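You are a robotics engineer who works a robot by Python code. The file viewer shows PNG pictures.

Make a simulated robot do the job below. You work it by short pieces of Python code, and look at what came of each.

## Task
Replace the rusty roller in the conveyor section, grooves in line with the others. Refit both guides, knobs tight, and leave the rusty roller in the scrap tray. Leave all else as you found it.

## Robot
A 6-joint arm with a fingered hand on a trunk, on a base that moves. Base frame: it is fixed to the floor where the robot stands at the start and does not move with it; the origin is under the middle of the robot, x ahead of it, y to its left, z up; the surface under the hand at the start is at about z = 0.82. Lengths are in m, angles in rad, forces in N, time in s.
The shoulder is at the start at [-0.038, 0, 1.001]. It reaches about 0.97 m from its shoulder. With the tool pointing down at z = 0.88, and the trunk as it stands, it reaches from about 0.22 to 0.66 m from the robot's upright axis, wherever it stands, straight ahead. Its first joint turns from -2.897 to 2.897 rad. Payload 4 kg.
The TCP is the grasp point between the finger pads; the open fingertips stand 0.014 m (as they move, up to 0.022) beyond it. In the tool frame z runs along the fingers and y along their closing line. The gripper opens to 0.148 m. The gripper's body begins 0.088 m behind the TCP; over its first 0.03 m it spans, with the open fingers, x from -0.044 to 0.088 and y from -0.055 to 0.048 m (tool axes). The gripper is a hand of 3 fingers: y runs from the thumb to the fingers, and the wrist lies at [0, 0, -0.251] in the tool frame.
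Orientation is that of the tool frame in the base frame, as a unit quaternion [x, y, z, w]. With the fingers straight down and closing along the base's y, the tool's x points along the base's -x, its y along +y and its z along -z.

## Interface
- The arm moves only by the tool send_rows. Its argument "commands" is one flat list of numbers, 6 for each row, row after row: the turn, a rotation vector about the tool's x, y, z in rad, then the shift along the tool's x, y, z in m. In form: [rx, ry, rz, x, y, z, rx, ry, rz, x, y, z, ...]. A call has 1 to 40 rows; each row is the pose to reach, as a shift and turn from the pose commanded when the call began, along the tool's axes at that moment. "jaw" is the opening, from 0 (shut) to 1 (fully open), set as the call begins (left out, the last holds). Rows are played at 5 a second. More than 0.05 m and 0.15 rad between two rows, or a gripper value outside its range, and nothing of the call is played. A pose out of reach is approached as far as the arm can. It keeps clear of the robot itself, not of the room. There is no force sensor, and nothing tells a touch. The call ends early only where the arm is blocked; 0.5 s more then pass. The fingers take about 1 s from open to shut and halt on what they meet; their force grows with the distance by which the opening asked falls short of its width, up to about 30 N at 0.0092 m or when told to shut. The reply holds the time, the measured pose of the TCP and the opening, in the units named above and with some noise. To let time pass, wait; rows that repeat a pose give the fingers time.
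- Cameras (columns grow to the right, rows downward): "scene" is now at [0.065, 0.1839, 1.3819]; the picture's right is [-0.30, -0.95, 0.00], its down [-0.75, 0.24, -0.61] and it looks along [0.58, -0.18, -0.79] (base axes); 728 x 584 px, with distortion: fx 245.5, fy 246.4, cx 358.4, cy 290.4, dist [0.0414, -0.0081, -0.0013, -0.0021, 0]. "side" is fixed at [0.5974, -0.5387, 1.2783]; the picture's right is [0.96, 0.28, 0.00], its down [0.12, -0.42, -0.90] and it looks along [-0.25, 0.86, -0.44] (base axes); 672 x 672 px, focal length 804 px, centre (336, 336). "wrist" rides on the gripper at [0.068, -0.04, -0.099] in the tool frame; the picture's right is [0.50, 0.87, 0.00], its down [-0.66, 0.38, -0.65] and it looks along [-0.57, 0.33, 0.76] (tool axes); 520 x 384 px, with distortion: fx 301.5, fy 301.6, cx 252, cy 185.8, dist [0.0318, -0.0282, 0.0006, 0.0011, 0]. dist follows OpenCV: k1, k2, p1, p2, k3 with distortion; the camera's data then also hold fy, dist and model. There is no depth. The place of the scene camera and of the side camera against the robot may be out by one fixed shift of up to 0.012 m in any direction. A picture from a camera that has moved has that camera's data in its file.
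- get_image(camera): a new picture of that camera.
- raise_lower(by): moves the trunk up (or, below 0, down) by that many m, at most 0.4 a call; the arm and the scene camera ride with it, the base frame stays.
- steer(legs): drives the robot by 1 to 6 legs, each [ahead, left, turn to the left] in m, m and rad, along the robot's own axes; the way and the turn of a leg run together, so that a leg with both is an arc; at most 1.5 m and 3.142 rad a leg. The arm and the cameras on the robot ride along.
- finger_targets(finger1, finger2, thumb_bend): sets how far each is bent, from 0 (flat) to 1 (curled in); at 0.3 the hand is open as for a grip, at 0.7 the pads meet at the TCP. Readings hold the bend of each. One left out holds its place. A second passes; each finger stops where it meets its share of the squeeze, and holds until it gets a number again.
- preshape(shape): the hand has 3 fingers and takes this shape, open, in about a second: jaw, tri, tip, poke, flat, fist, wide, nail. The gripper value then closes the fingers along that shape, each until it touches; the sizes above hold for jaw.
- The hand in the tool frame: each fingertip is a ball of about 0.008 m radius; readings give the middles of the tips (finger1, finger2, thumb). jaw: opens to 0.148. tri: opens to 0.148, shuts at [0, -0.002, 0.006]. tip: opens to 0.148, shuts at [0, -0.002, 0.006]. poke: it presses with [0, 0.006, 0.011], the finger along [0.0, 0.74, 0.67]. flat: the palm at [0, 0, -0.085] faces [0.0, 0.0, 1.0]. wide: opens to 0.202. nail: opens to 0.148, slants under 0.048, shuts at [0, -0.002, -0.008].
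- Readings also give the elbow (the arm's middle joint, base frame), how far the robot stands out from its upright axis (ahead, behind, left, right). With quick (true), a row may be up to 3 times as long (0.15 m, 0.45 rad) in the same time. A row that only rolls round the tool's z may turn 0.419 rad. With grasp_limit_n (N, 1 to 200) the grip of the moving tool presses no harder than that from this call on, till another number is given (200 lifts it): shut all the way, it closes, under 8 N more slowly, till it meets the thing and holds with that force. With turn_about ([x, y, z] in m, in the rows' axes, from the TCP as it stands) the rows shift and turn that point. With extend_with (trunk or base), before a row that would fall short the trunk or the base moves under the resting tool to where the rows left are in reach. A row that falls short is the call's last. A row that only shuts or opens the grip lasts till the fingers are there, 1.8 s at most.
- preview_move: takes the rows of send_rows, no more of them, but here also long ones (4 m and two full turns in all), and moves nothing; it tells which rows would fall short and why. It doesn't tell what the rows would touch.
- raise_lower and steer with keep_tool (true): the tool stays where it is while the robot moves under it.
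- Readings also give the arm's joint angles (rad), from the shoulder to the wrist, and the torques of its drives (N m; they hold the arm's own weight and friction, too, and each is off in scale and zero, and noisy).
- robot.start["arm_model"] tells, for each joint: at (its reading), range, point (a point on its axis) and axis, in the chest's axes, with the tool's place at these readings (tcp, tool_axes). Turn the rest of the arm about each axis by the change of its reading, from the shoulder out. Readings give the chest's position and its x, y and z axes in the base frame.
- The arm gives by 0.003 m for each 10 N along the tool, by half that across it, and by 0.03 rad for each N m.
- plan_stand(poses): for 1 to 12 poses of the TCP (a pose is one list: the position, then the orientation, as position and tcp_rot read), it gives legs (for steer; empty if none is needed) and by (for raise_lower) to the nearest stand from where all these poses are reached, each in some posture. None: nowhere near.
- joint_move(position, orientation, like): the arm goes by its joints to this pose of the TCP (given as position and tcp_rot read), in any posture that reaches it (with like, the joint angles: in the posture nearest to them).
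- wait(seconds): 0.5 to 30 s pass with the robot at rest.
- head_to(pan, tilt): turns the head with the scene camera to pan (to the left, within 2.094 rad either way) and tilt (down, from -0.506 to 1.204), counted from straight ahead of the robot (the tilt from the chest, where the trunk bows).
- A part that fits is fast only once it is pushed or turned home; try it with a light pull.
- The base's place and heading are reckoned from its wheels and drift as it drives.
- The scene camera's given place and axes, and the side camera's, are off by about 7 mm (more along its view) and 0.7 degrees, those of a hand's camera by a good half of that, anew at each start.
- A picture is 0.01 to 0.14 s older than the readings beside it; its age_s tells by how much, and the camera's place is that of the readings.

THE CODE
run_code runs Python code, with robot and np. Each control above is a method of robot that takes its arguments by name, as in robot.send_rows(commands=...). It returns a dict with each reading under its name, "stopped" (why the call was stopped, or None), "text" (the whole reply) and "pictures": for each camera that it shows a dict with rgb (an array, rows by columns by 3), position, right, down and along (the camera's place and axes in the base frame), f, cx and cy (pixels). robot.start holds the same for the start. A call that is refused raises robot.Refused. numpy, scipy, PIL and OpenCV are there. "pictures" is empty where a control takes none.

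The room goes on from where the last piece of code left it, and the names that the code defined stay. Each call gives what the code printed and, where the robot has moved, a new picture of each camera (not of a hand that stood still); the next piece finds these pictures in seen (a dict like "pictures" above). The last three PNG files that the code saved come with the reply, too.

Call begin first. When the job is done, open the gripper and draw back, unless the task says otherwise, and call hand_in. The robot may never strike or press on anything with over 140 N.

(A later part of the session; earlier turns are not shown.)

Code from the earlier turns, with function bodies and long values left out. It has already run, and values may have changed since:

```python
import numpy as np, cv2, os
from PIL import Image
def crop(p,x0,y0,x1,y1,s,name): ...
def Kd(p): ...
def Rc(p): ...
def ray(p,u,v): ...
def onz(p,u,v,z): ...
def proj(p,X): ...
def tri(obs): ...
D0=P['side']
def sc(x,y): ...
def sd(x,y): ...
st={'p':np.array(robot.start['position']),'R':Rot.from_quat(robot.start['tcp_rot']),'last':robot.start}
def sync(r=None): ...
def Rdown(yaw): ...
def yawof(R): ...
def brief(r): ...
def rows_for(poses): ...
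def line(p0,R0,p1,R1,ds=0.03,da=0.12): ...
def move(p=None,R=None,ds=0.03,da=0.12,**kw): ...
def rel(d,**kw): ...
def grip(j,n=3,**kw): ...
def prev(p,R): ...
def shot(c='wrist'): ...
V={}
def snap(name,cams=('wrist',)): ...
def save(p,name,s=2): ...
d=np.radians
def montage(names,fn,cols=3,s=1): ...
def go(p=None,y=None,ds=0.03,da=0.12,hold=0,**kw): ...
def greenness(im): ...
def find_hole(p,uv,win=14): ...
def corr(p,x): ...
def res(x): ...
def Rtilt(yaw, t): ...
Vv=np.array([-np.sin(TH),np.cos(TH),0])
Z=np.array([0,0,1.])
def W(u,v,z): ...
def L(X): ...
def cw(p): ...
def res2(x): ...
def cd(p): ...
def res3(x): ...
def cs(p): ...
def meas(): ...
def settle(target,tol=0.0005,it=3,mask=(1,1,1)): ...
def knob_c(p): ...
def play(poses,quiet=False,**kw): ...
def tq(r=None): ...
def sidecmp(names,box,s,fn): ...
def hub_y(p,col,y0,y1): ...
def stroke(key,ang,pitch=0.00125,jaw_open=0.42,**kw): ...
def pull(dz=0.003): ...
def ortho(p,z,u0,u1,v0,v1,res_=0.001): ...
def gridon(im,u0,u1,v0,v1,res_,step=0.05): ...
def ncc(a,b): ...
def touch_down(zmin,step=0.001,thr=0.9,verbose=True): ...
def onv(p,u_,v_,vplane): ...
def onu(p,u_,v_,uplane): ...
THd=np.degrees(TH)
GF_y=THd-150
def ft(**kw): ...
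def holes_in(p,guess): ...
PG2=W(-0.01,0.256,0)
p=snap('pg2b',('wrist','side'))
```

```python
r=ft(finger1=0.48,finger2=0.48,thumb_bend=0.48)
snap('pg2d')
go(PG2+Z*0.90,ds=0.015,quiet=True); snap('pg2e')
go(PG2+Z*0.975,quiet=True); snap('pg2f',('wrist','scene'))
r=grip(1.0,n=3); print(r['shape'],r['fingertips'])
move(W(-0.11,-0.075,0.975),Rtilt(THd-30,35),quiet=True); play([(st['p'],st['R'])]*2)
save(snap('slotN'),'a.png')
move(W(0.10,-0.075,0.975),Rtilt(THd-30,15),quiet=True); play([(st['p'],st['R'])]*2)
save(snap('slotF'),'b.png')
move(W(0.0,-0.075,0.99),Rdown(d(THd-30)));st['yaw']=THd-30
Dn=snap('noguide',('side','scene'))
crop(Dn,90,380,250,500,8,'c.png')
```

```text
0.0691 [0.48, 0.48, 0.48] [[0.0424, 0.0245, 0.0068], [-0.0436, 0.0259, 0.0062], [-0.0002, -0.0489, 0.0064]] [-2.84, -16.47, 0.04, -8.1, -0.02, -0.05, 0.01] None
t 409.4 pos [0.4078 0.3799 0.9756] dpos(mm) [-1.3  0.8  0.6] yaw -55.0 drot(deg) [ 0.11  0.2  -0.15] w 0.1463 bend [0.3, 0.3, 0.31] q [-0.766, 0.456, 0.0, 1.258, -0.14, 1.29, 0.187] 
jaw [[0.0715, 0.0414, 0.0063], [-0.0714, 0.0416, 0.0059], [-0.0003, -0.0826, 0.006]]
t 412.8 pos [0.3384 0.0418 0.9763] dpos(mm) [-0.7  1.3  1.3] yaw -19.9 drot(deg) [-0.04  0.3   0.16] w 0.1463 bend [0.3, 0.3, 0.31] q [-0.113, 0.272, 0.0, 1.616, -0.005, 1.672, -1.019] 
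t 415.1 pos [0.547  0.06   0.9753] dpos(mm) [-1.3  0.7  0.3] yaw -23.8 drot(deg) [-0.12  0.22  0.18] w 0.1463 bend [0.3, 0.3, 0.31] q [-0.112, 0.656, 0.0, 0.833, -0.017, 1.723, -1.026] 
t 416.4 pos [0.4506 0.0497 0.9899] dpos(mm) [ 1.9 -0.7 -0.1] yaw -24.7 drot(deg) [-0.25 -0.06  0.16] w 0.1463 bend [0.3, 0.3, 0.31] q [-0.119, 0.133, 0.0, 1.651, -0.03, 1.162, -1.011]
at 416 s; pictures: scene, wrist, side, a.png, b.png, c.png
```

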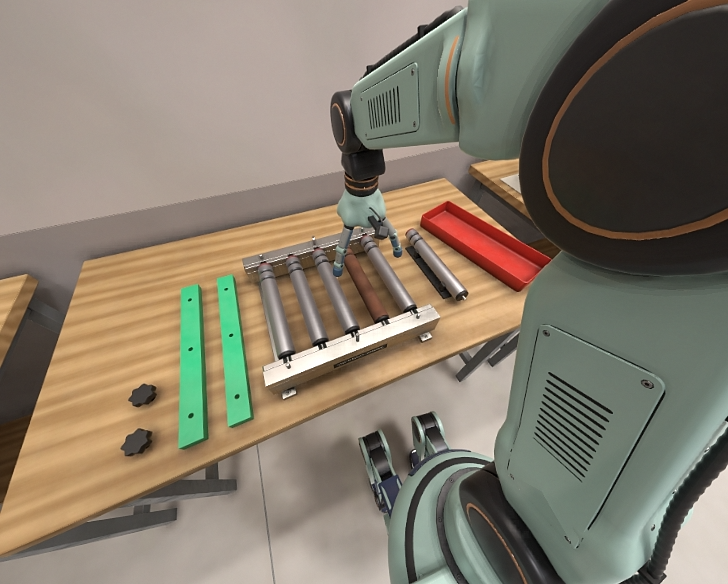

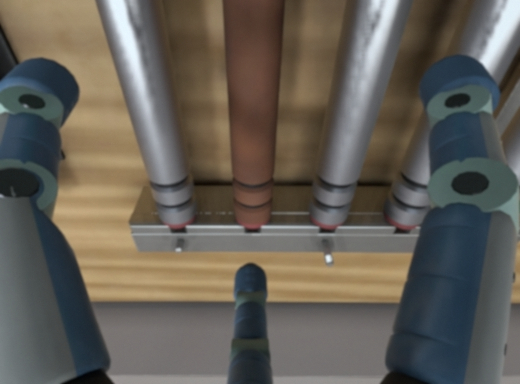

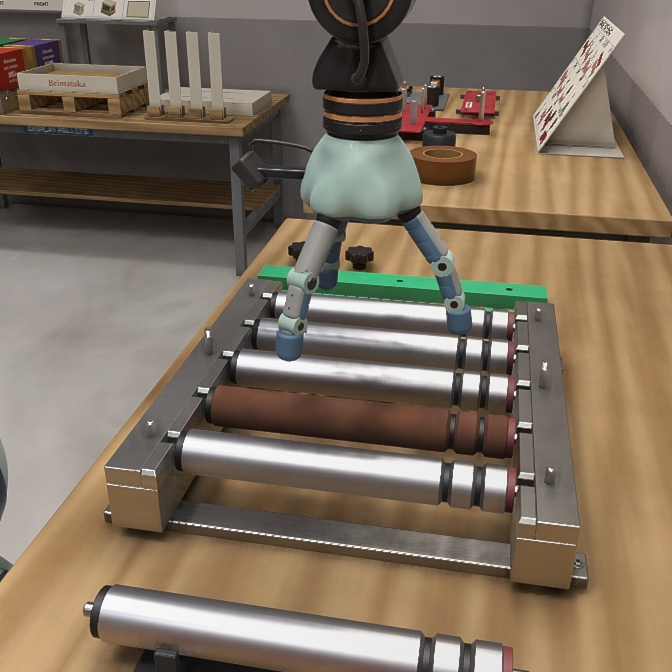

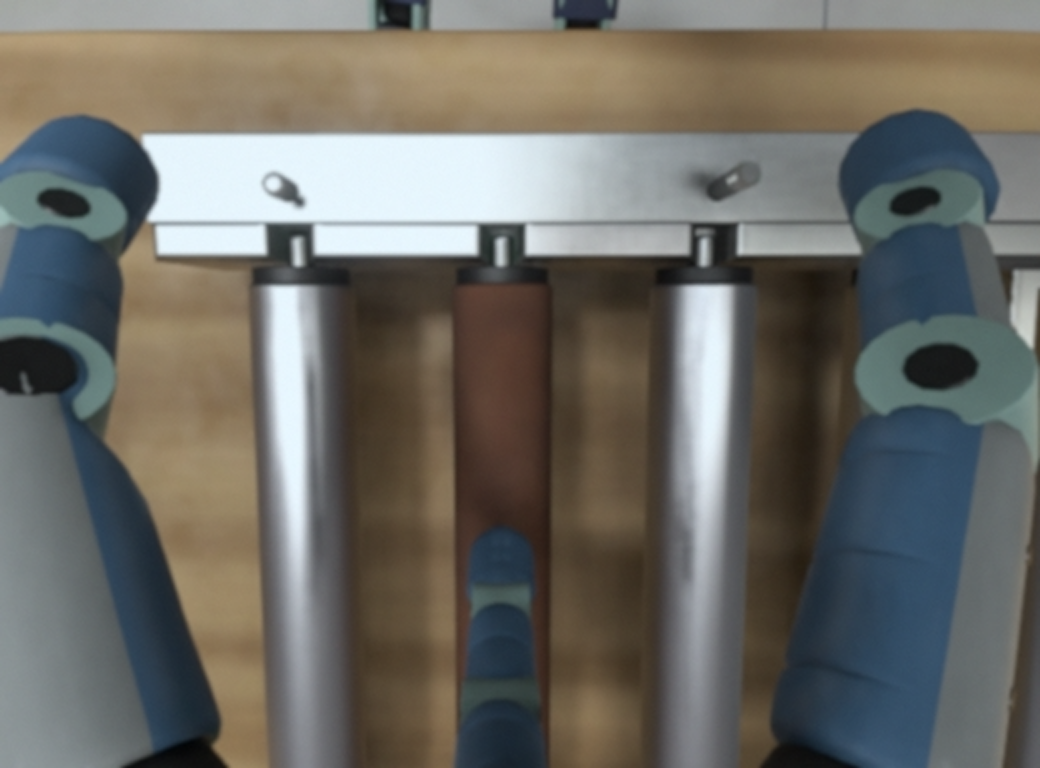

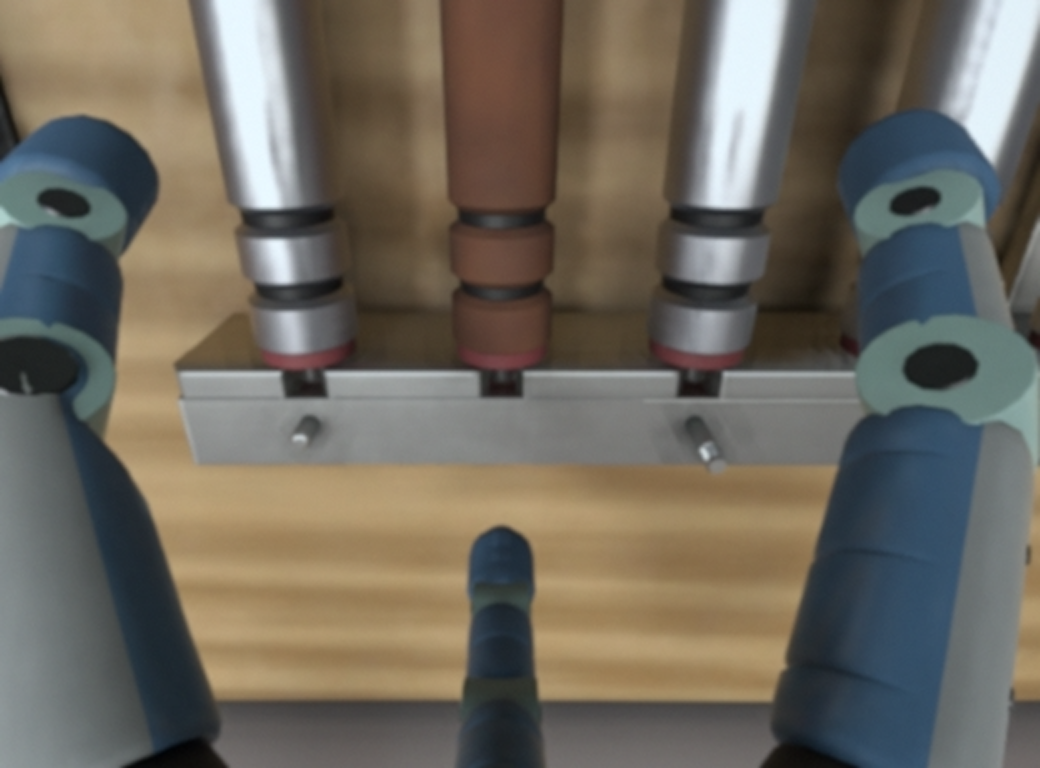

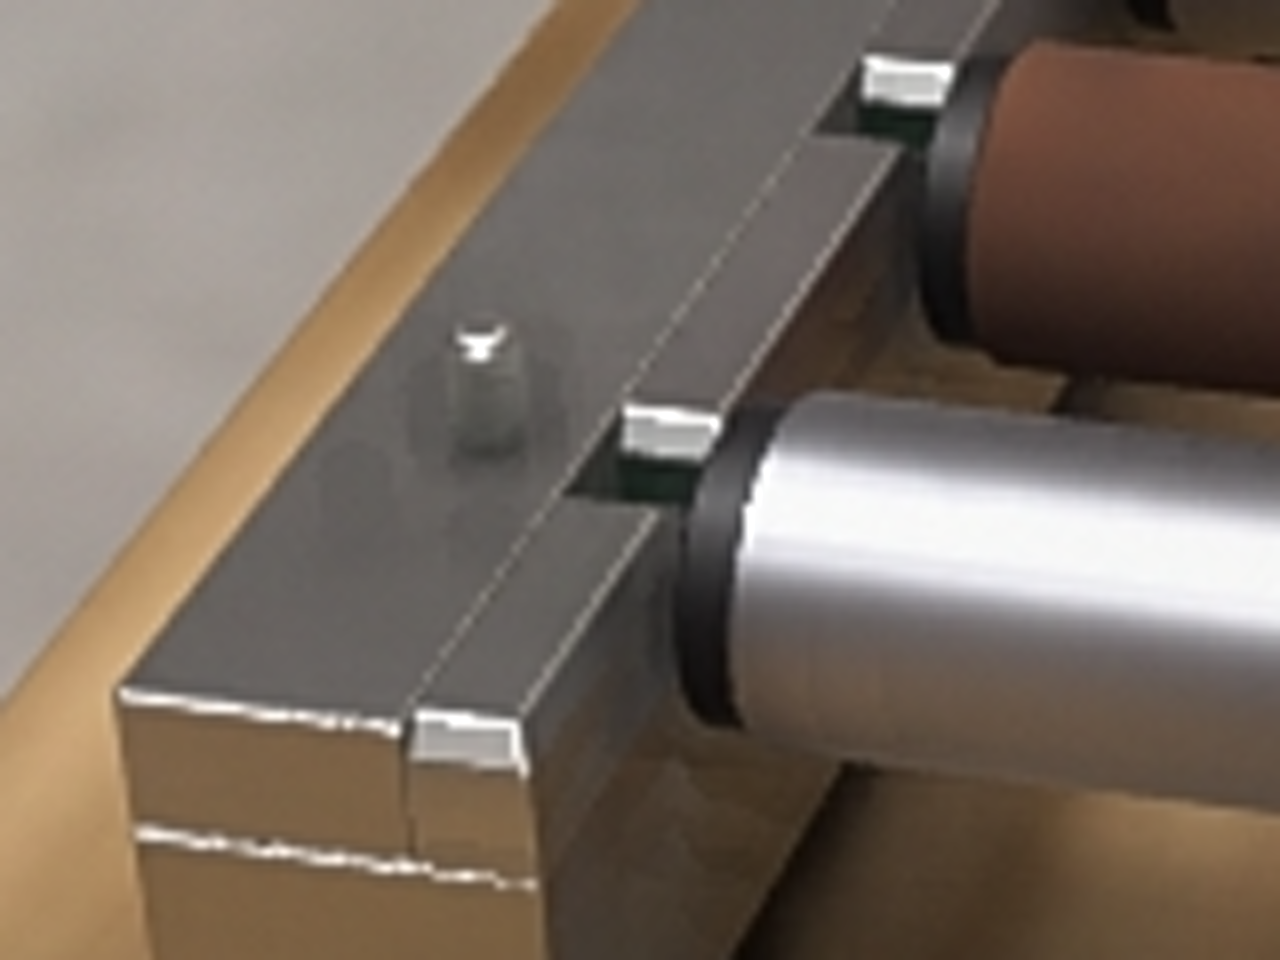

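```python
names=[]
for i,(p,y,t) in enumerate([(W(-0.10,-0.31,1.0),THd-30,35),(W(0.03,-0.31,0.99),THd-30,10),(W(-0.08,-0.46,0.99),THd-30,20),(W(0.0,-0.33,0.98),THd-120,0),(W(-0.05,-0.42,0.98),THd-120,10),(W(0.06,-0.24,0.97),THd-120,0),(W(-0.10,-0.24,0.97),THd-120,0)]):
    t_=prev(p,Rtilt(y,t)).split('\n')[0]
    if 'every row' not in t_: print(i,t_); continue
    move(p,Rtilt(y,t),quiet=True); play([(st['p'],st['R'])]*2)
    snap('sp%d'%i);names.append('sp%d_wr'%i)
st['yaw']=THd-120
montage(names,'a.png')
```

```text
t 419.0 pos [ 0.3697 -0.1927  1.0001] dpos(mm) [-0.4 -0.1  0.1] yaw -20.4 drot(deg) [-0.21 -0.05 -0.13] w 0.1463 bend [0.3, 0.3, 0.31] q [0.344, 0.408, 0.0, 1.328, -0.19, 1.775, -1.477] 
t 421.0 pos [ 0.4996 -0.1815  0.9902] dpos(mm) [ 0.  -0.5  0.2] yaw -24.4 drot(deg) [0.17 0.07 0.05] w 0.1463 bend [0.3, 0.3, 0.31] q [0.328, 0.478, 0.0, 1.114, -0.005, 1.524, -1.464] 
t 423.4 pos [ 0.4029 -0.3396  0.9891] dpos(mm) [-0.5  0.7 -0.9] yaw -23.4 drot(deg) [-0.16  0.21 -0.09] w 0.1463 bend [0.3, 0.3, 0.31] q [0.613, 0.56, 0.0, 1.044, -0.113, 1.644, -1.747] 
t 427.3 pos [ 0.4704 -0.2034  0.9791] dpos(mm) [-1.1  0.2 -0.9] yaw -114.9 drot(deg) [ 0.19  0.12 -0.03] w 0.1463 bend [0.3, 0.3, 0.31] q [0.422, 0.311, 0.0, 1.426, 0.087, 1.227, -0.01] 
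t 429.1 pos [ 0.4287 -0.2975  0.9798] dpos(mm) [-1.   0.2 -0.2] yaw -114.4 drot(deg) [-0.2   0.02  0.12] w 0.1463 bend [0.3, 0.3, 0.31] q [0.686, 0.429, 0.0, 1.279, 0.251, 1.407, -0.307] 
t 431.6 pos [ 0.5227 -0.1081  0.9692] dpos(mm) [-0.5  0.5 -0.8] yaw -114.7 drot(deg) [0.19 0.12 0.12] w 0.1463 bend [0.3, 0.3, 0.31] q [0.213, 0.37, 0.0, 1.339, 0.049, 1.244, 0.209] 
t 433.7 pos [ 0.3622 -0.1227  0.9694] dpos(mm) [-1.6  0.2 -0.6] yaw -114.9 drot(deg) [-0.22  0.13 -0.03] w 0.1463 bend [0.3, 0.3, 0.31] q [0.335, -0.012, 0.0, 1.929, 0.072, 1.04, 0.068]
at 434 s; pictures: scene, wrist, side, a.png
```

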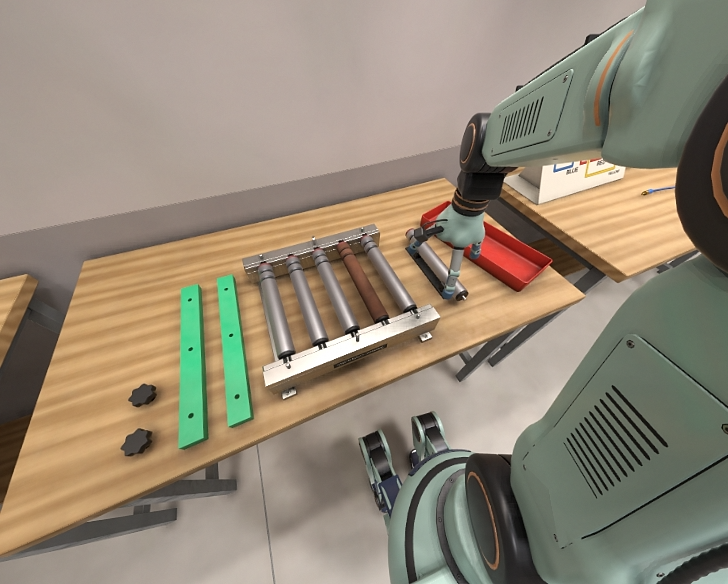

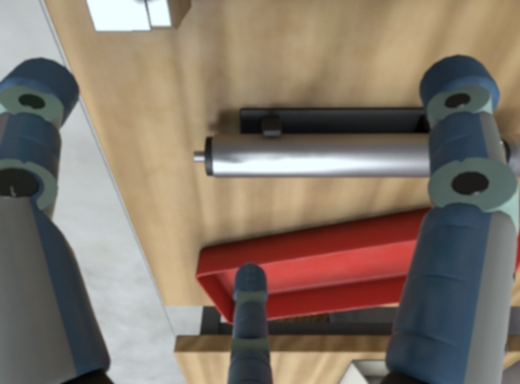

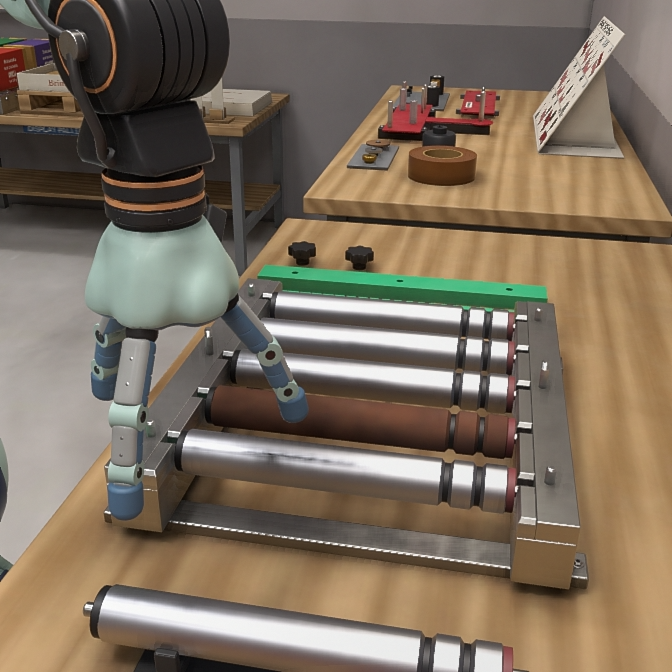

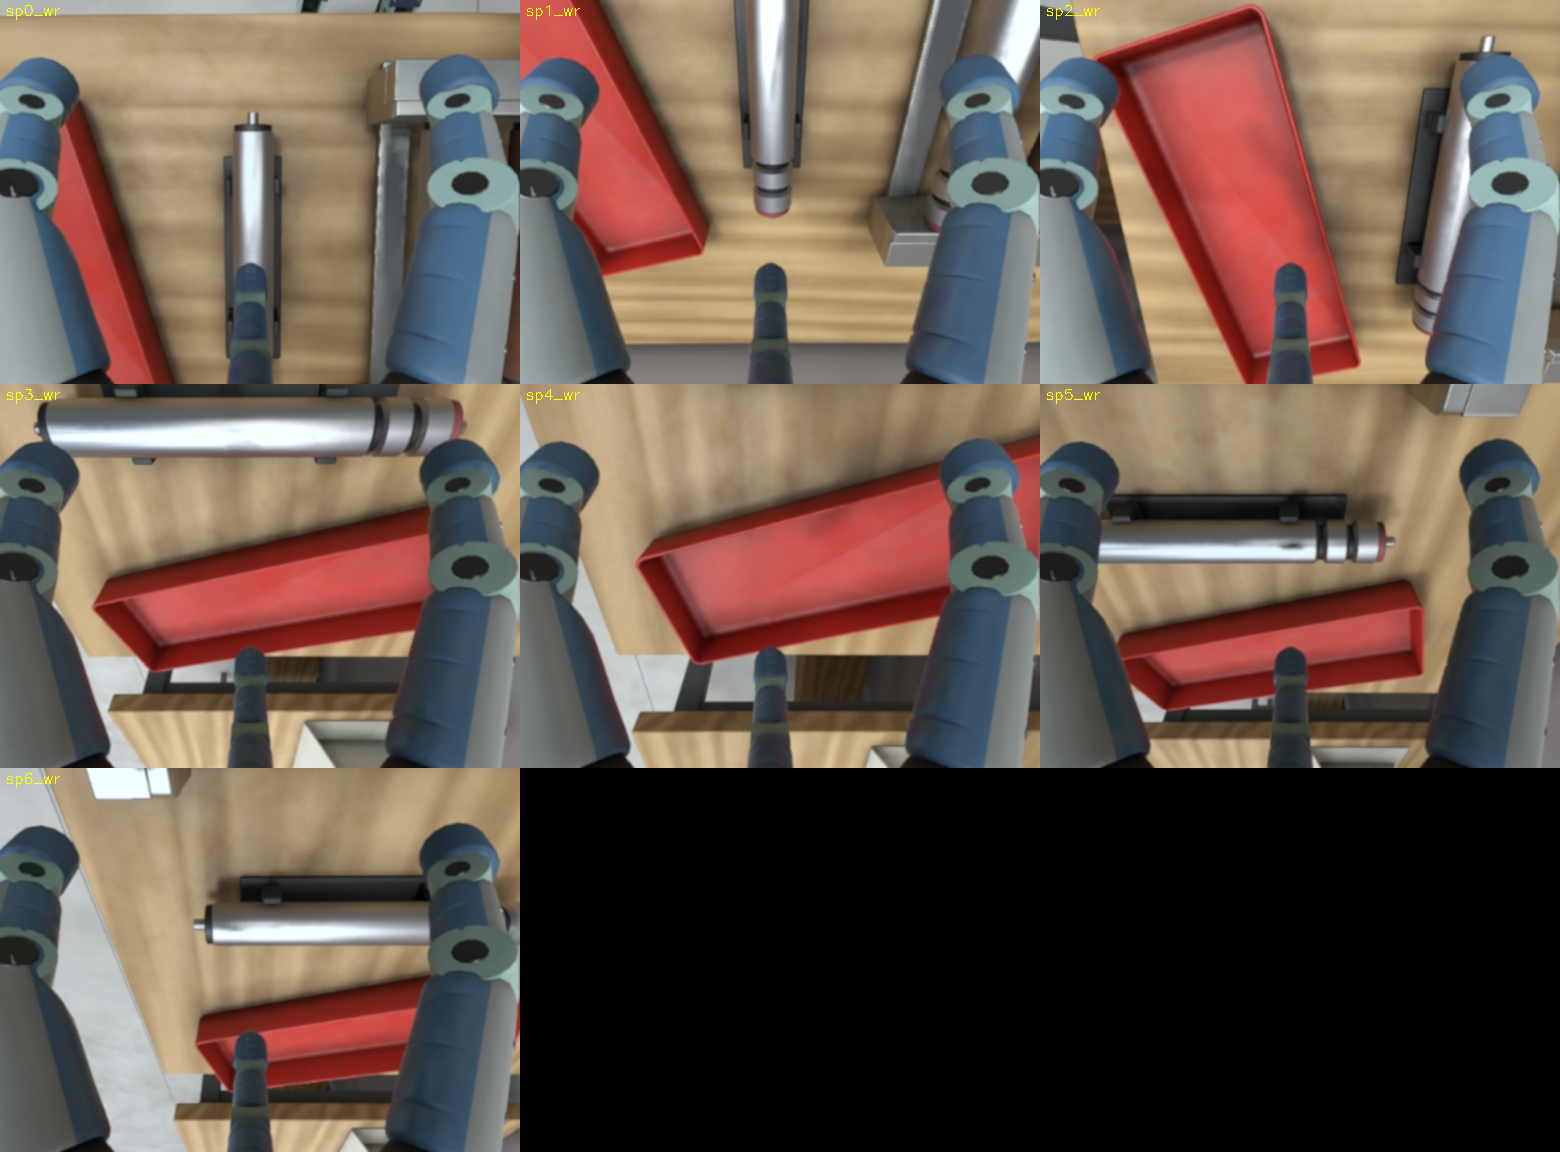

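```python
w=lambda n:cw(V[n+'_wr'])
def T3(name,o):
    X,e=tri(o); print(name,L(X),np.round(e*1000,1)); return X
SN=T3('spare near tip',[(w('sp0'),252.5,112),(w('sp6'),193,156),(w('sp2'),448,36),(cd(D0),)+sd(58,886)[1:]])
tA=T3('A',[(w('sp2'),217,6),(w('sp3'),95,222),(w('sp4'),118,179),(w('sp6'),197,275)])
tC=T3('C',[(w('sp1'),184,253),(w('sp2'),318,365),(w('sp5'),382,223)])
tB=T3('B',[(w('sp3'),151,287),(w('sp4'),179,280),(cs(V['noguide_sc']),551,259)])
tD=T3('D',[(w('sp5'),382,290),(cs(V['noguide_sc']),448,201)])
print('far tip',L(onz(w('sp5'),355,158,SN[2])))
box=(-0.2,0.2,-0.36,-0.26);zz=SN[2]
ims=[gridon(ortho(w(n),zz,*box,0.0004),*box,0.0004,0.025) for n in ['sp0','sp1','sp3','sp5','sp6']]
Image.fromarray(np.hstack(ims)).save('a.png')
box=(-0.17,0.17,-0.125,-0.025);zz=0.880
ims=[gridon(ortho(w(n),zz,*box,0.00033),*box,0.00033,0.025) for n in ['slotN','slotF','t2','f8']]
Image.fromarray(np.hstack(ims)).save('b.png')
```

```text
spare near tip [-0.1502 -0.3095  0.8559] [1.4 1.1 0.1 0.8]
A [-0.168  -0.486   0.8633] [2.  1.9 0.9 0.7]
C [ 0.1918 -0.3846  0.8632] [1.2 1.7 1.4]
B [-0.1309 -0.6105  0.8664] [2.4 2.7 0.7]
D [ 0.2277 -0.5147  0.8623] [0.9 0.9]
far tip [ 0.1508 -0.3103  0.8559]
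at 434 s; pictures: a.png, b.png
```

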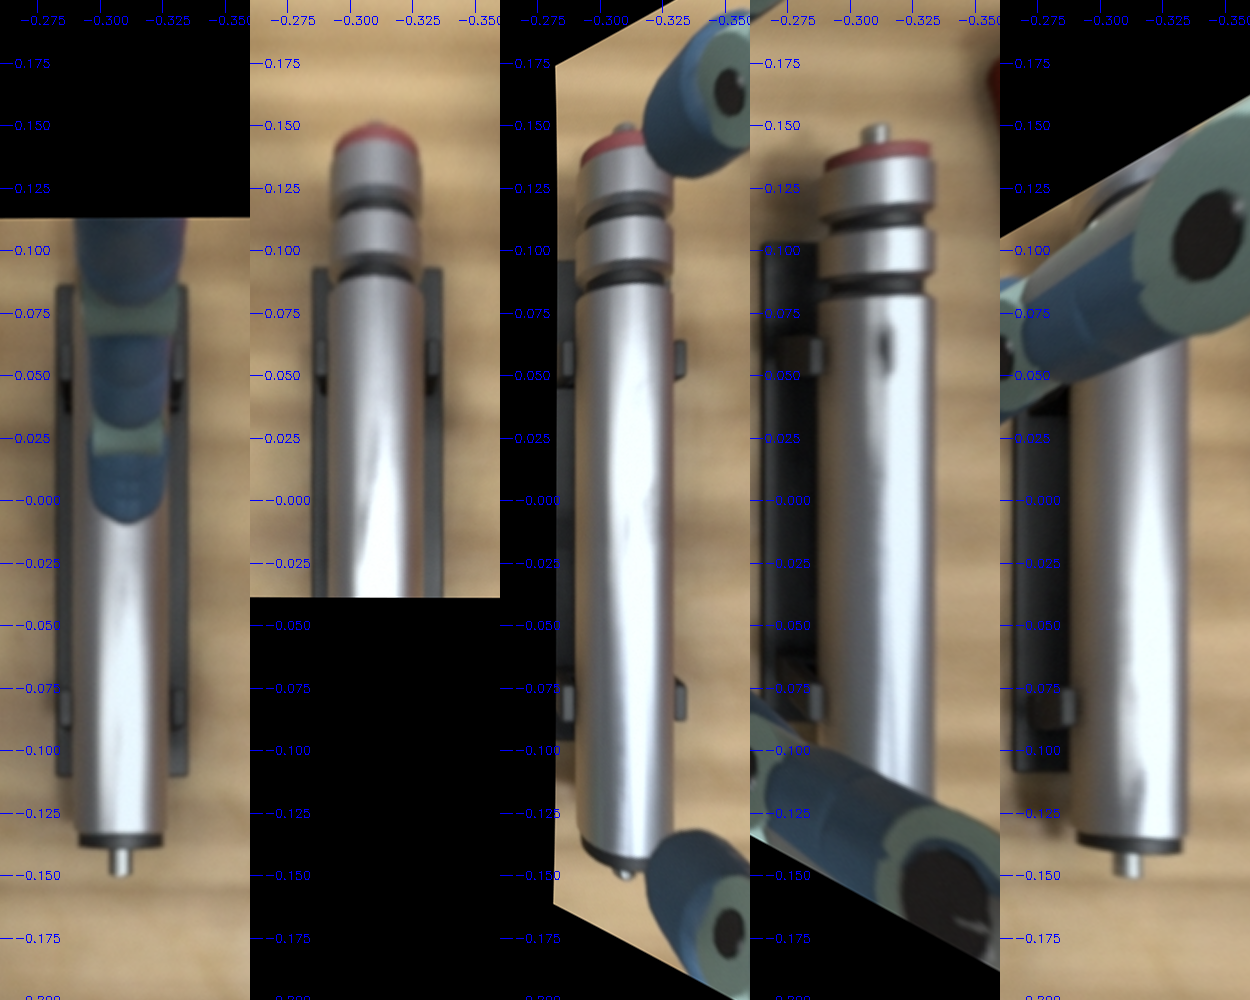

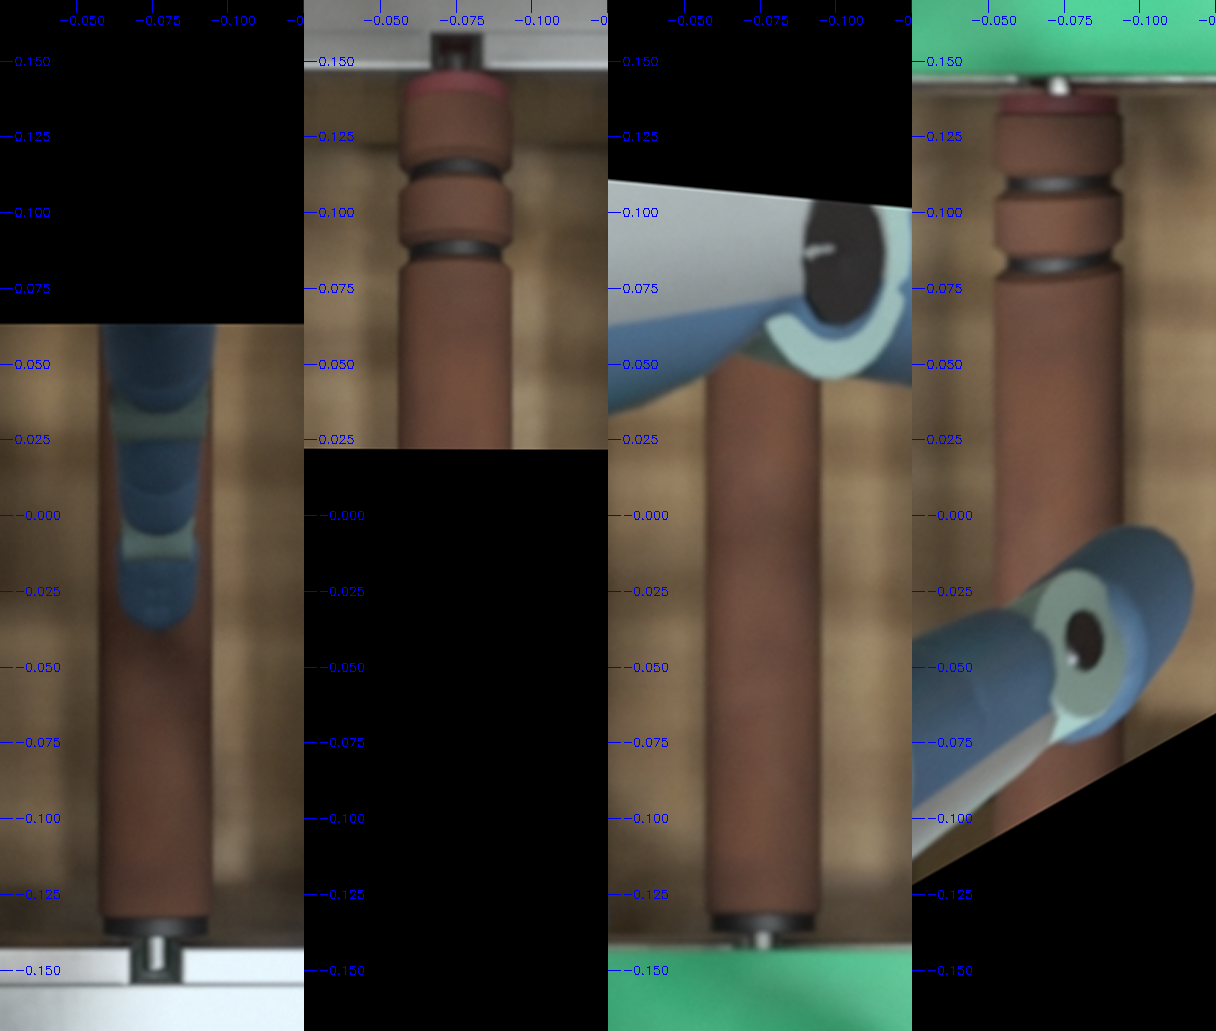

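```python
TC=(tA+tB+tC+tD)/4; tdir=(tC+tD-tA-tB); tdir[2]=0; tdir/=np.linalg.norm(tdir); TY=np.degrees(np.arctan2(tdir[1],tdir[0])); tn=np.array([-tdir[1],tdir[0],0])
print(TC,TY)
for off in [0,-0.015]:
  for z in [0.84,0.95]:
    X=TC*[1,1,0]+tdir*off+tn*0.009+Z*z; print(off,z,prev(X,Rdown(d(TY))).split('\n')[0])
RR=W(0.0,-0.075+0.009,0)+np.array([0.0008,-0.0003,0])
go(RR+Z*0.97,THd,da=0.14,jaw=0.58,quiet=True)
go(RR+Z*0.92,ds=0.02,hold=1); print(tq()); snap('rr0',('wrist','side'))
go(RR+Z*0.883,ds=0.008,hold=1); print(tq(),st['last']['fingertips'])
p=snap('rr1',('wrist','side'))
save(p,'a.png'); crop(V['rr1_si'],260,280,480,480,4.5,'b.png')
```

```text
[ 0.5166 -0.3692  0.8638] 20.475907044056253
0 0.84 every row is in reach
0 0.95 every row is in reach
-0.015 0.84 every row is in reach
-0.015 0.95 every row is in reach
t 438.1 pos [0.4482 0.0596 0.9192] dpos(mm) [-0.5  0.6 -0.8] yaw 5.2 drot(deg) [0.   0.   0.03] w 0.0849 bend [0.47, 0.47, 0.47] q [-0.133, 0.204, 0.0, 1.758, -0.033, 0.986, -1.511] 
[-0.71, -13.03, 0.08, -7.8, -0.11, -0.12, 0.04]
t 439.5 pos [0.4485 0.0588 0.8833] dpos(mm) [-0.2 -0.2  0.3] yaw 5.2 drot(deg) [0.   0.   0.03] w 0.0849 bend [0.47, 0.47, 0.47] q [-0.133, 0.255, 0.0, 1.798, -0.035, 0.895, -1.508] 
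[-0.79, -13.33, 0.03, -7.51, -0.09, -0.1, 0.04] [[0.044, 0.0251, 0.0061], [-0.0441, 0.0256, 0.0058], [0.0004, -0.051, 0.0056]]
at 440 s; pictures: scene, wrist, side, a.png, b.png
```

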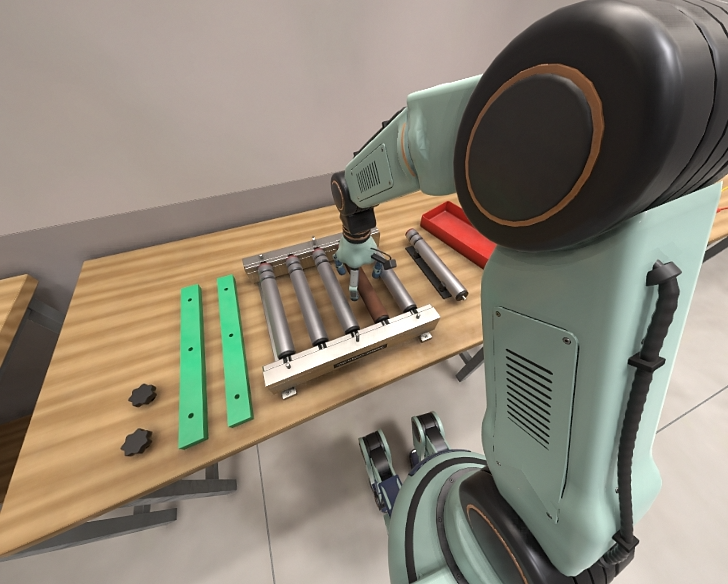

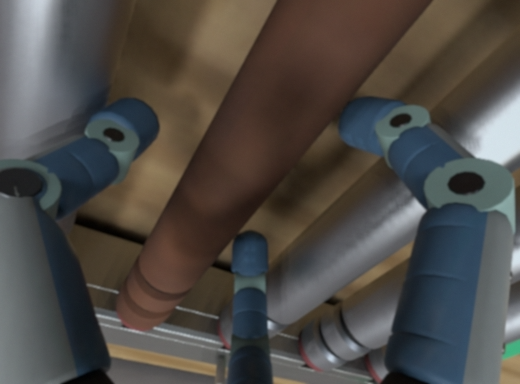

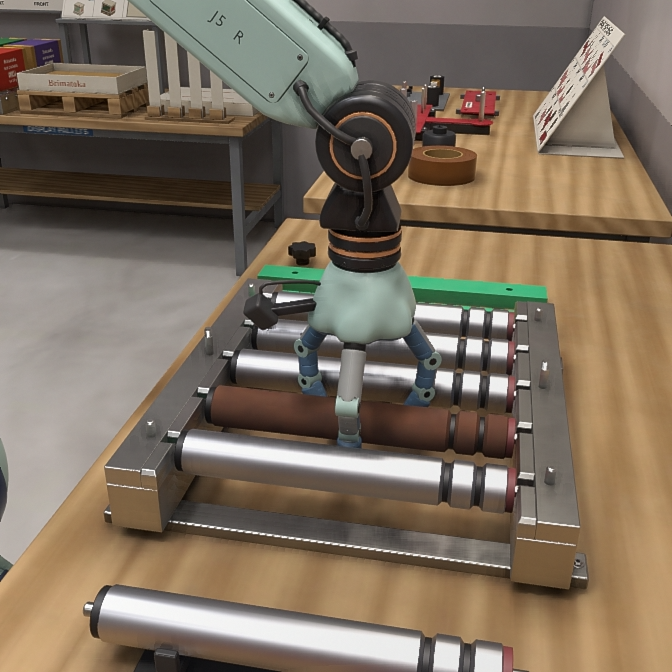

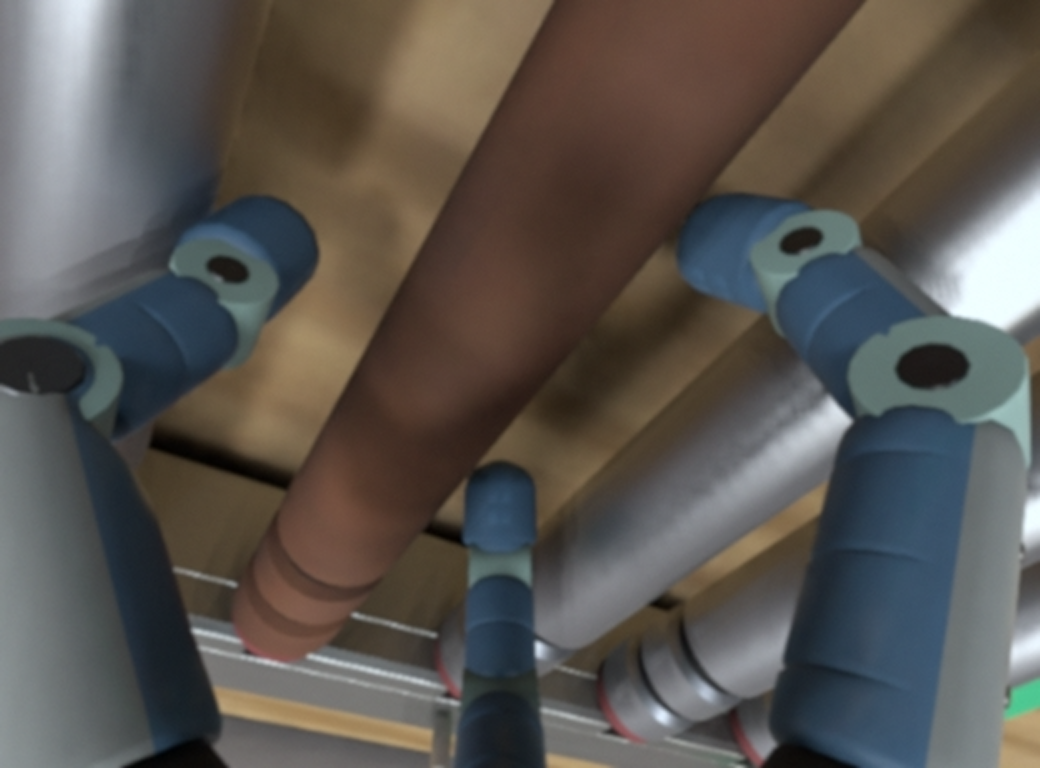

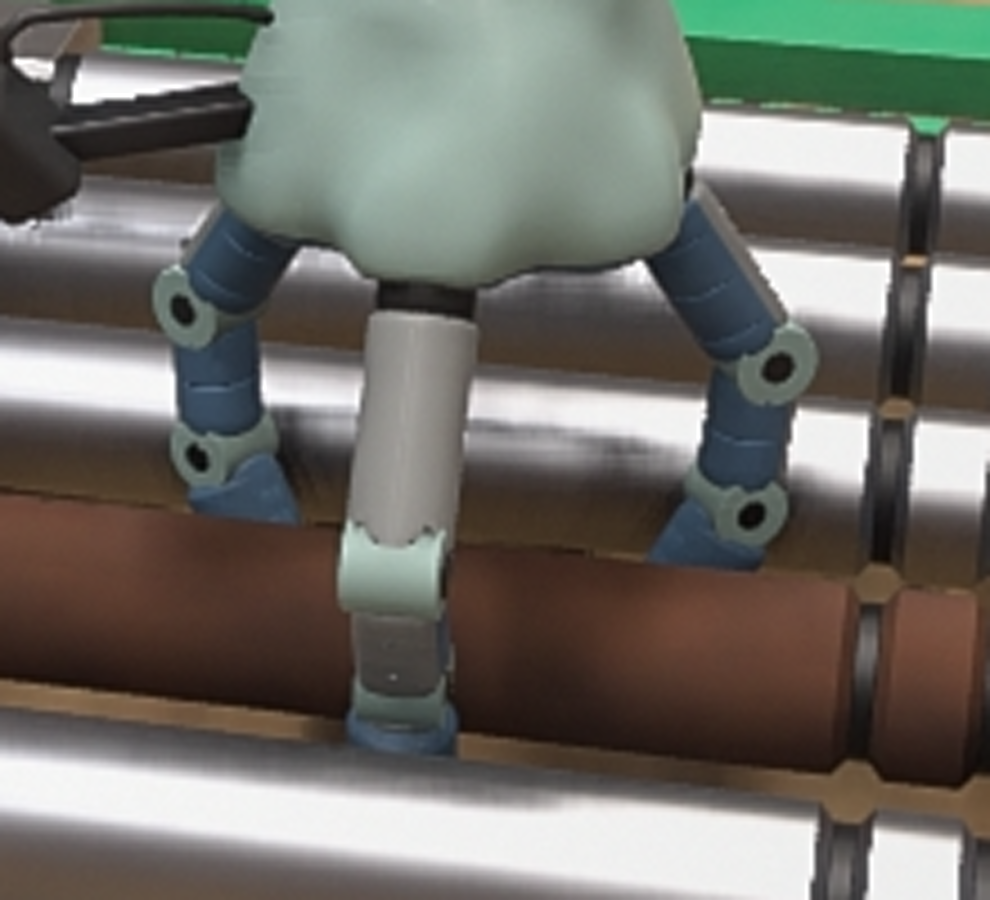

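```python
r=grip(0.42,n=3); print(r['fingertips'])
r=ft(finger1=0.555,finger2=0.555,thumb_bend=0.55)
r=ft(finger1=0.57,finger2=0.57,thumb_bend=0.68)
snap('rr2',('wrist','side'))
for k in range(2):
    r=go(st['p']+Z*0.003,ds=0.0015,hold=1); print(r['fingertips'],tq())
snap('rr3',('wrist','side'))
montage(['rr2_wr','rr3_wr'],'a.png',cols=2,s=1.5)
Image.fromarray(cv2.resize(np.vstack([V[n]['rgb'][350:490,170:560] for n in['rr2_si','rr3_si']]).astype(np.uint8),None,fx=3.5,fy=3.5,interpolation=cv2.INTER_CUBIC)).save('b.png')
```

```text
t 441.0 pos [0.4485 0.0588 0.8835] dpos(mm) [-0.2 -0.2  0.5] yaw 5.2 drot(deg) [0.   0.   0.03] w 0.0634 bend [0.53, 0.53, 0.53] q [-0.133, 0.255, 0.0, 1.798, -0.035, 0.895, -1.508] 
[[0.0352, 0.0194, 0.0061], [-0.0359, 0.0203, 0.006], [0.0001, -0.0394, 0.0061]]
0.0474 [0.55, 0.55, 0.55] [[0.0311, 0.0185, 0.006], [-0.0306, 0.0187, 0.0061], [-0.0003, -0.0354, 0.0053]] [-0.65, -12.96, 0.11, -7.73, -0.07, -0.05, 0.02] None
0.0399 [0.56, 0.56, 0.66] [[0.0291, 0.0167, 0.0058], [-0.029, 0.0176, 0.0064], [-0.0001, -0.0293, 0.0133]] [-1.83, -11.78, 0.02, -6.37, 0.38, 0.16, 0.02] None
t 443.8 pos [0.4487 0.059  0.8848] dpos(mm) [ 0.  -0.  -1.2] yaw 5.2 drot(deg) [0.   0.   0.03] w 0.04 bend [0.56, 0.56, 0.66] q [-0.131, 0.251, 0.0, 1.799, -0.035, 0.897, -1.51] 
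[[0.0291, 0.0167, 0.0058], [-0.029, 0.0176, 0.0064], [-0.0001, -0.0293, 0.0133]] [-0.57, -13.68, -0.04, -8.58, 0.13, -0.05, 0.0]
t 444.9 pos [0.4494 0.0574 0.8872] dpos(mm) [ 0.7 -1.6 -1.8] yaw 5.2 drot(deg) [0.   0.   0.03] w 0.041 bend [0.55, 0.55, 0.66] q [-0.129, 0.248, 0.0, 1.798, -0.035, 0.902, -1.51] 
[[0.0297, 0.0196, 0.0061], [-0.0293, 0.0191, 0.0069], [0.0006, -0.0278, 0.0131]] [-2.62, -15.02, 0.02, -10.19, 0.6, 0.02, 0.02]
at 445 s; pictures: scene, wrist, side, a.png, b.png
```

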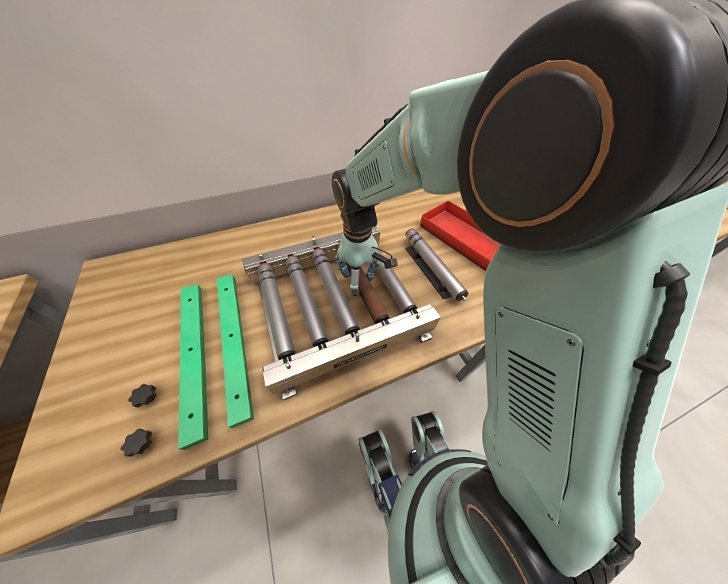

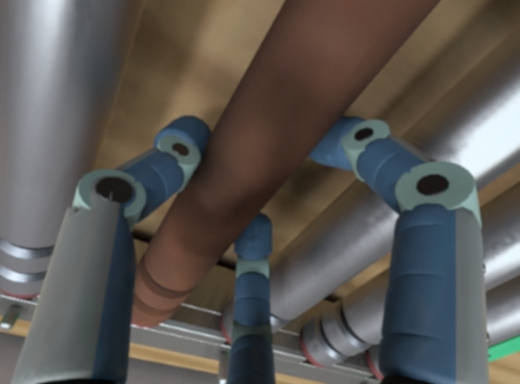

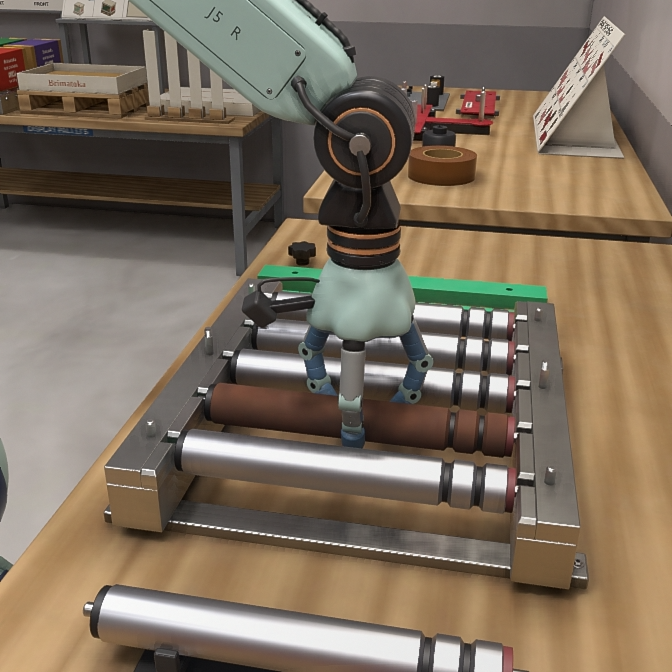

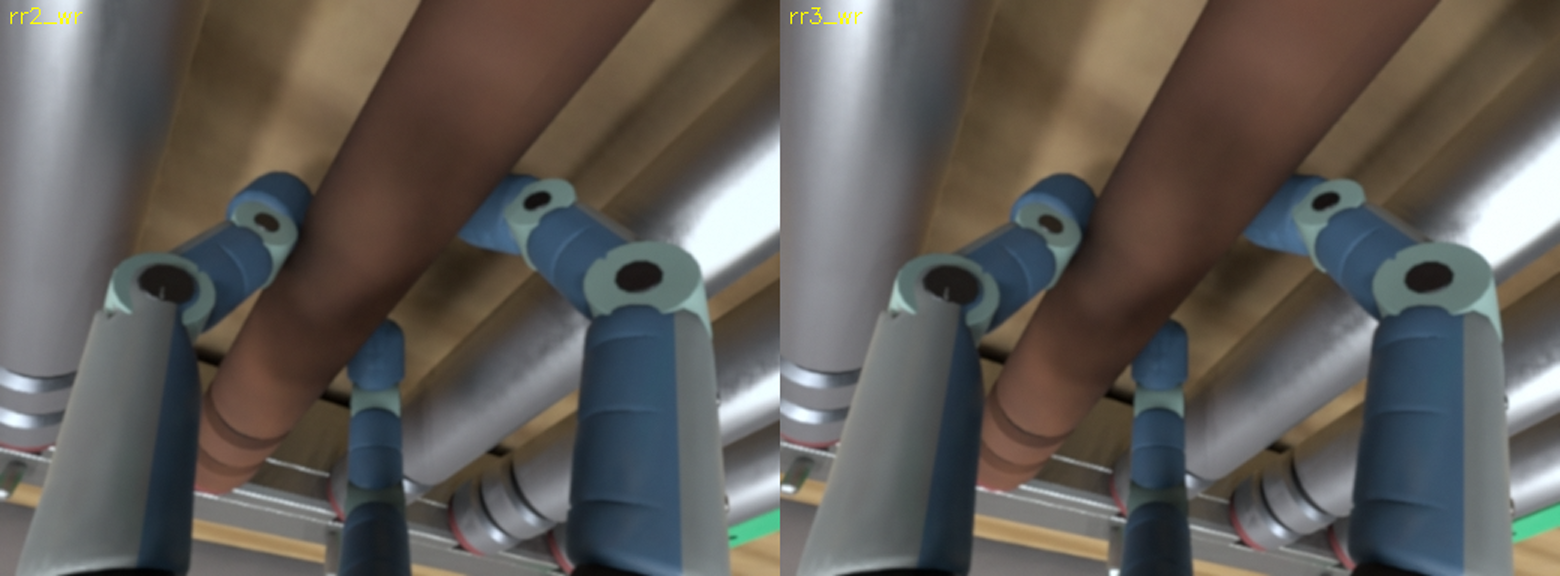

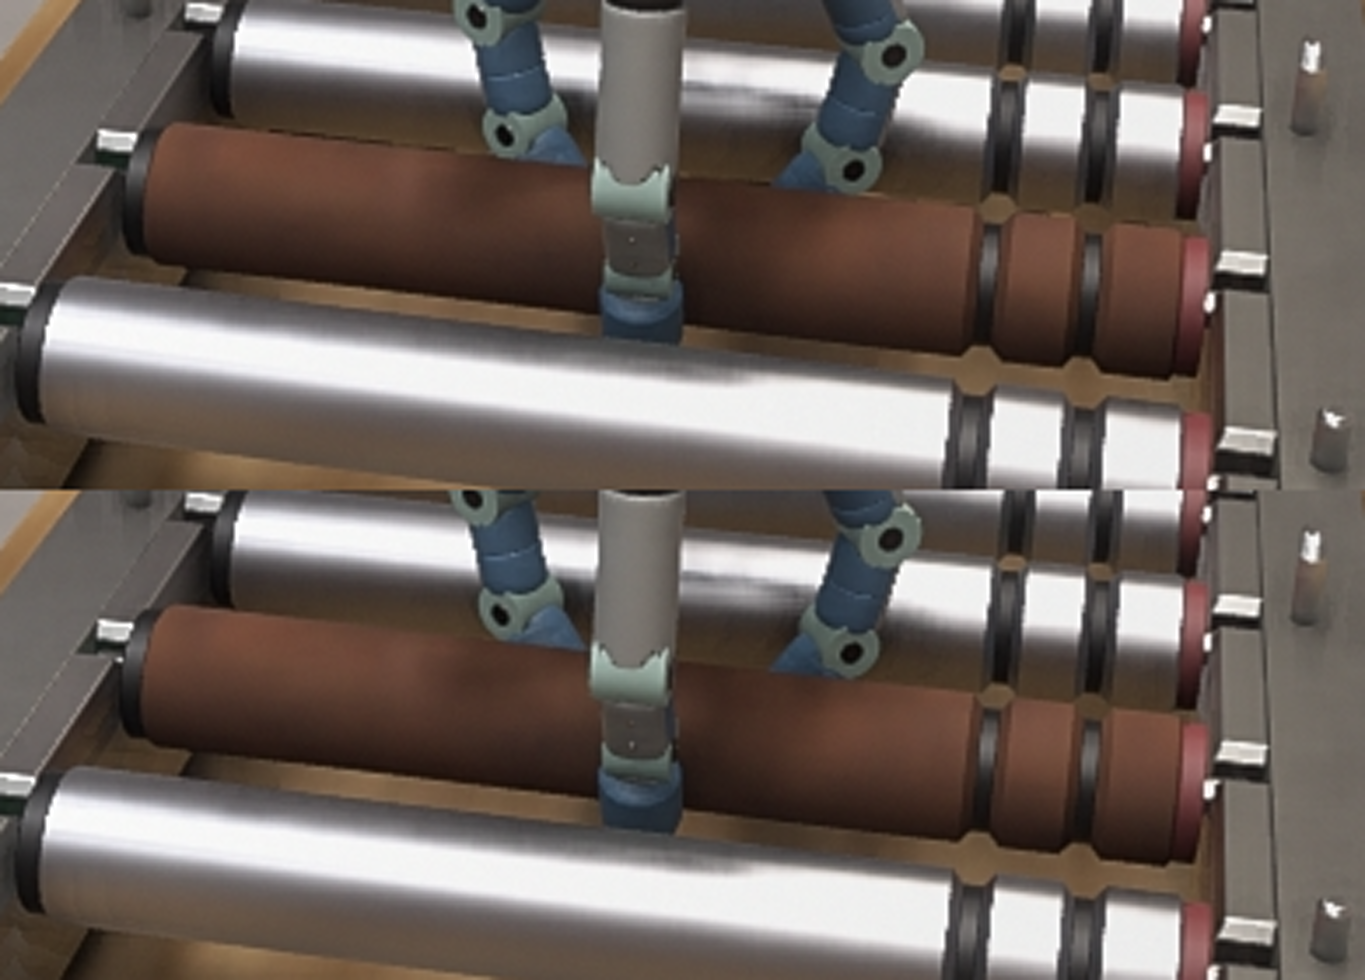

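```python
r=go(st['p']-Vv*0.002,hold=1); print(r['fingertips'],tq())
for k in range(3):
    r=go(st['p']+Z*0.007,ds=0.0025,hold=1); print(r['fingertips'],tq())
    snap('rr%d'%(4+k),('wrist','side'))
r=go(st['p']+Z*0.02,ds=0.005,hold=1); print(r['fingertips'],tq())
snap('rr7',('wrist','side','scene'))
montage(['rr4_wr','rr7_wr'],'a.png',cols=2,s=1.5)
Image.fromarray(cv2.resize(np.vstack([V[n]['rgb'][320:470,170:560] for n in['rr5_si','rr7_si']]).astype(np.uint8),None,fx=3.5,fy=3.5,interpolation=cv2.INTER_CUBIC)).save('b.png')
```

```text
t 445.7 pos [0.4468 0.0562 0.8875] dpos(mm) [-2.1 -0.8 -1.5] yaw 5.2 drot(deg) [0.   0.   0.03] w 0.0408 bend [0.55, 0.55, 0.67] q [-0.126, 0.248, 0.0, 1.796, -0.033, 0.904, -1.517] 
[[0.0305, 0.0195, 0.0067], [-0.0302, 0.02, 0.0071], [0.0002, -0.0266, 0.0116]] [-2.05, -14.49, 0.0, -10.08, 0.34, -0.09, 0.04]
t 446.7 pos [0.4498 0.0576 0.8956] dpos(mm) [ 0.9  0.6 -0.4] yaw 5.2 drot(deg) [0.   0.   0.03] w 0.0406 bend [0.56, 0.56, 0.66] q [-0.129, 0.236, 0.0, 1.785, -0.033, 0.927, -1.515] 
[[0.029, 0.0167, 0.0058], [-0.0301, 0.0175, 0.0057], [-0.0002, -0.0292, 0.0126]] [-0.67, -14.61, -0.02, -9.86, -0.1, -0.04, 0.04]
t 447.9 pos [0.4474 0.0559 0.9026] dpos(mm) [-1.5 -1.1 -0.4] yaw 5.2 drot(deg) [0.   0.   0.03] w 0.0406 bend [0.56, 0.56, 0.66] q [-0.127, 0.227, 0.0, 1.778, -0.031, 0.942, -1.517] 
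[[0.029, 0.0167, 0.0058], [-0.0301, 0.0175, 0.0057], [-0.0002, -0.0292, 0.0126]] [-0.61, -14.75, 0.04, -10.19, -0.1, 0.07, 0.01]
t 448.7 pos [0.4478 0.0576 0.9108] dpos(mm) [-1.1  0.6  0.8] yaw 5.2 drot(deg) [0.   0.   0.03] w 0.0406 bend [0.56, 0.56, 0.66] q [-0.129, 0.216, 0.0, 1.77, -0.031, 0.96, -1.515] 
[[0.029, 0.0167, 0.0058], [-0.0301, 0.0175, 0.0057], [-0.0002, -0.0292, 0.0126]] [-0.86, -14.42, 0.04, -9.59, -0.11, -0.12, 0.01]
t 449.8 pos [0.4484 0.0568 0.9297] dpos(mm) [-0.5 -0.2 -0.3] yaw 5.2 drot(deg) [0.   0.   0.03] w 0.0406 bend [0.56, 0.56, 0.66] q [-0.131, 0.194, 0.0, 1.745, -0.031, 1.009, -1.515] 
[[0.029, 0.0167, 0.0058], [-0.0301, 0.0175, 0.0057], [-0.0002, -0.0292, 0.0126]] [-0.88, -14.32, 0.02, -10.38, -0.14, 0.01, 0.04]
at 450 s; pictures: scene, wrist, side, a.png, b.png
```

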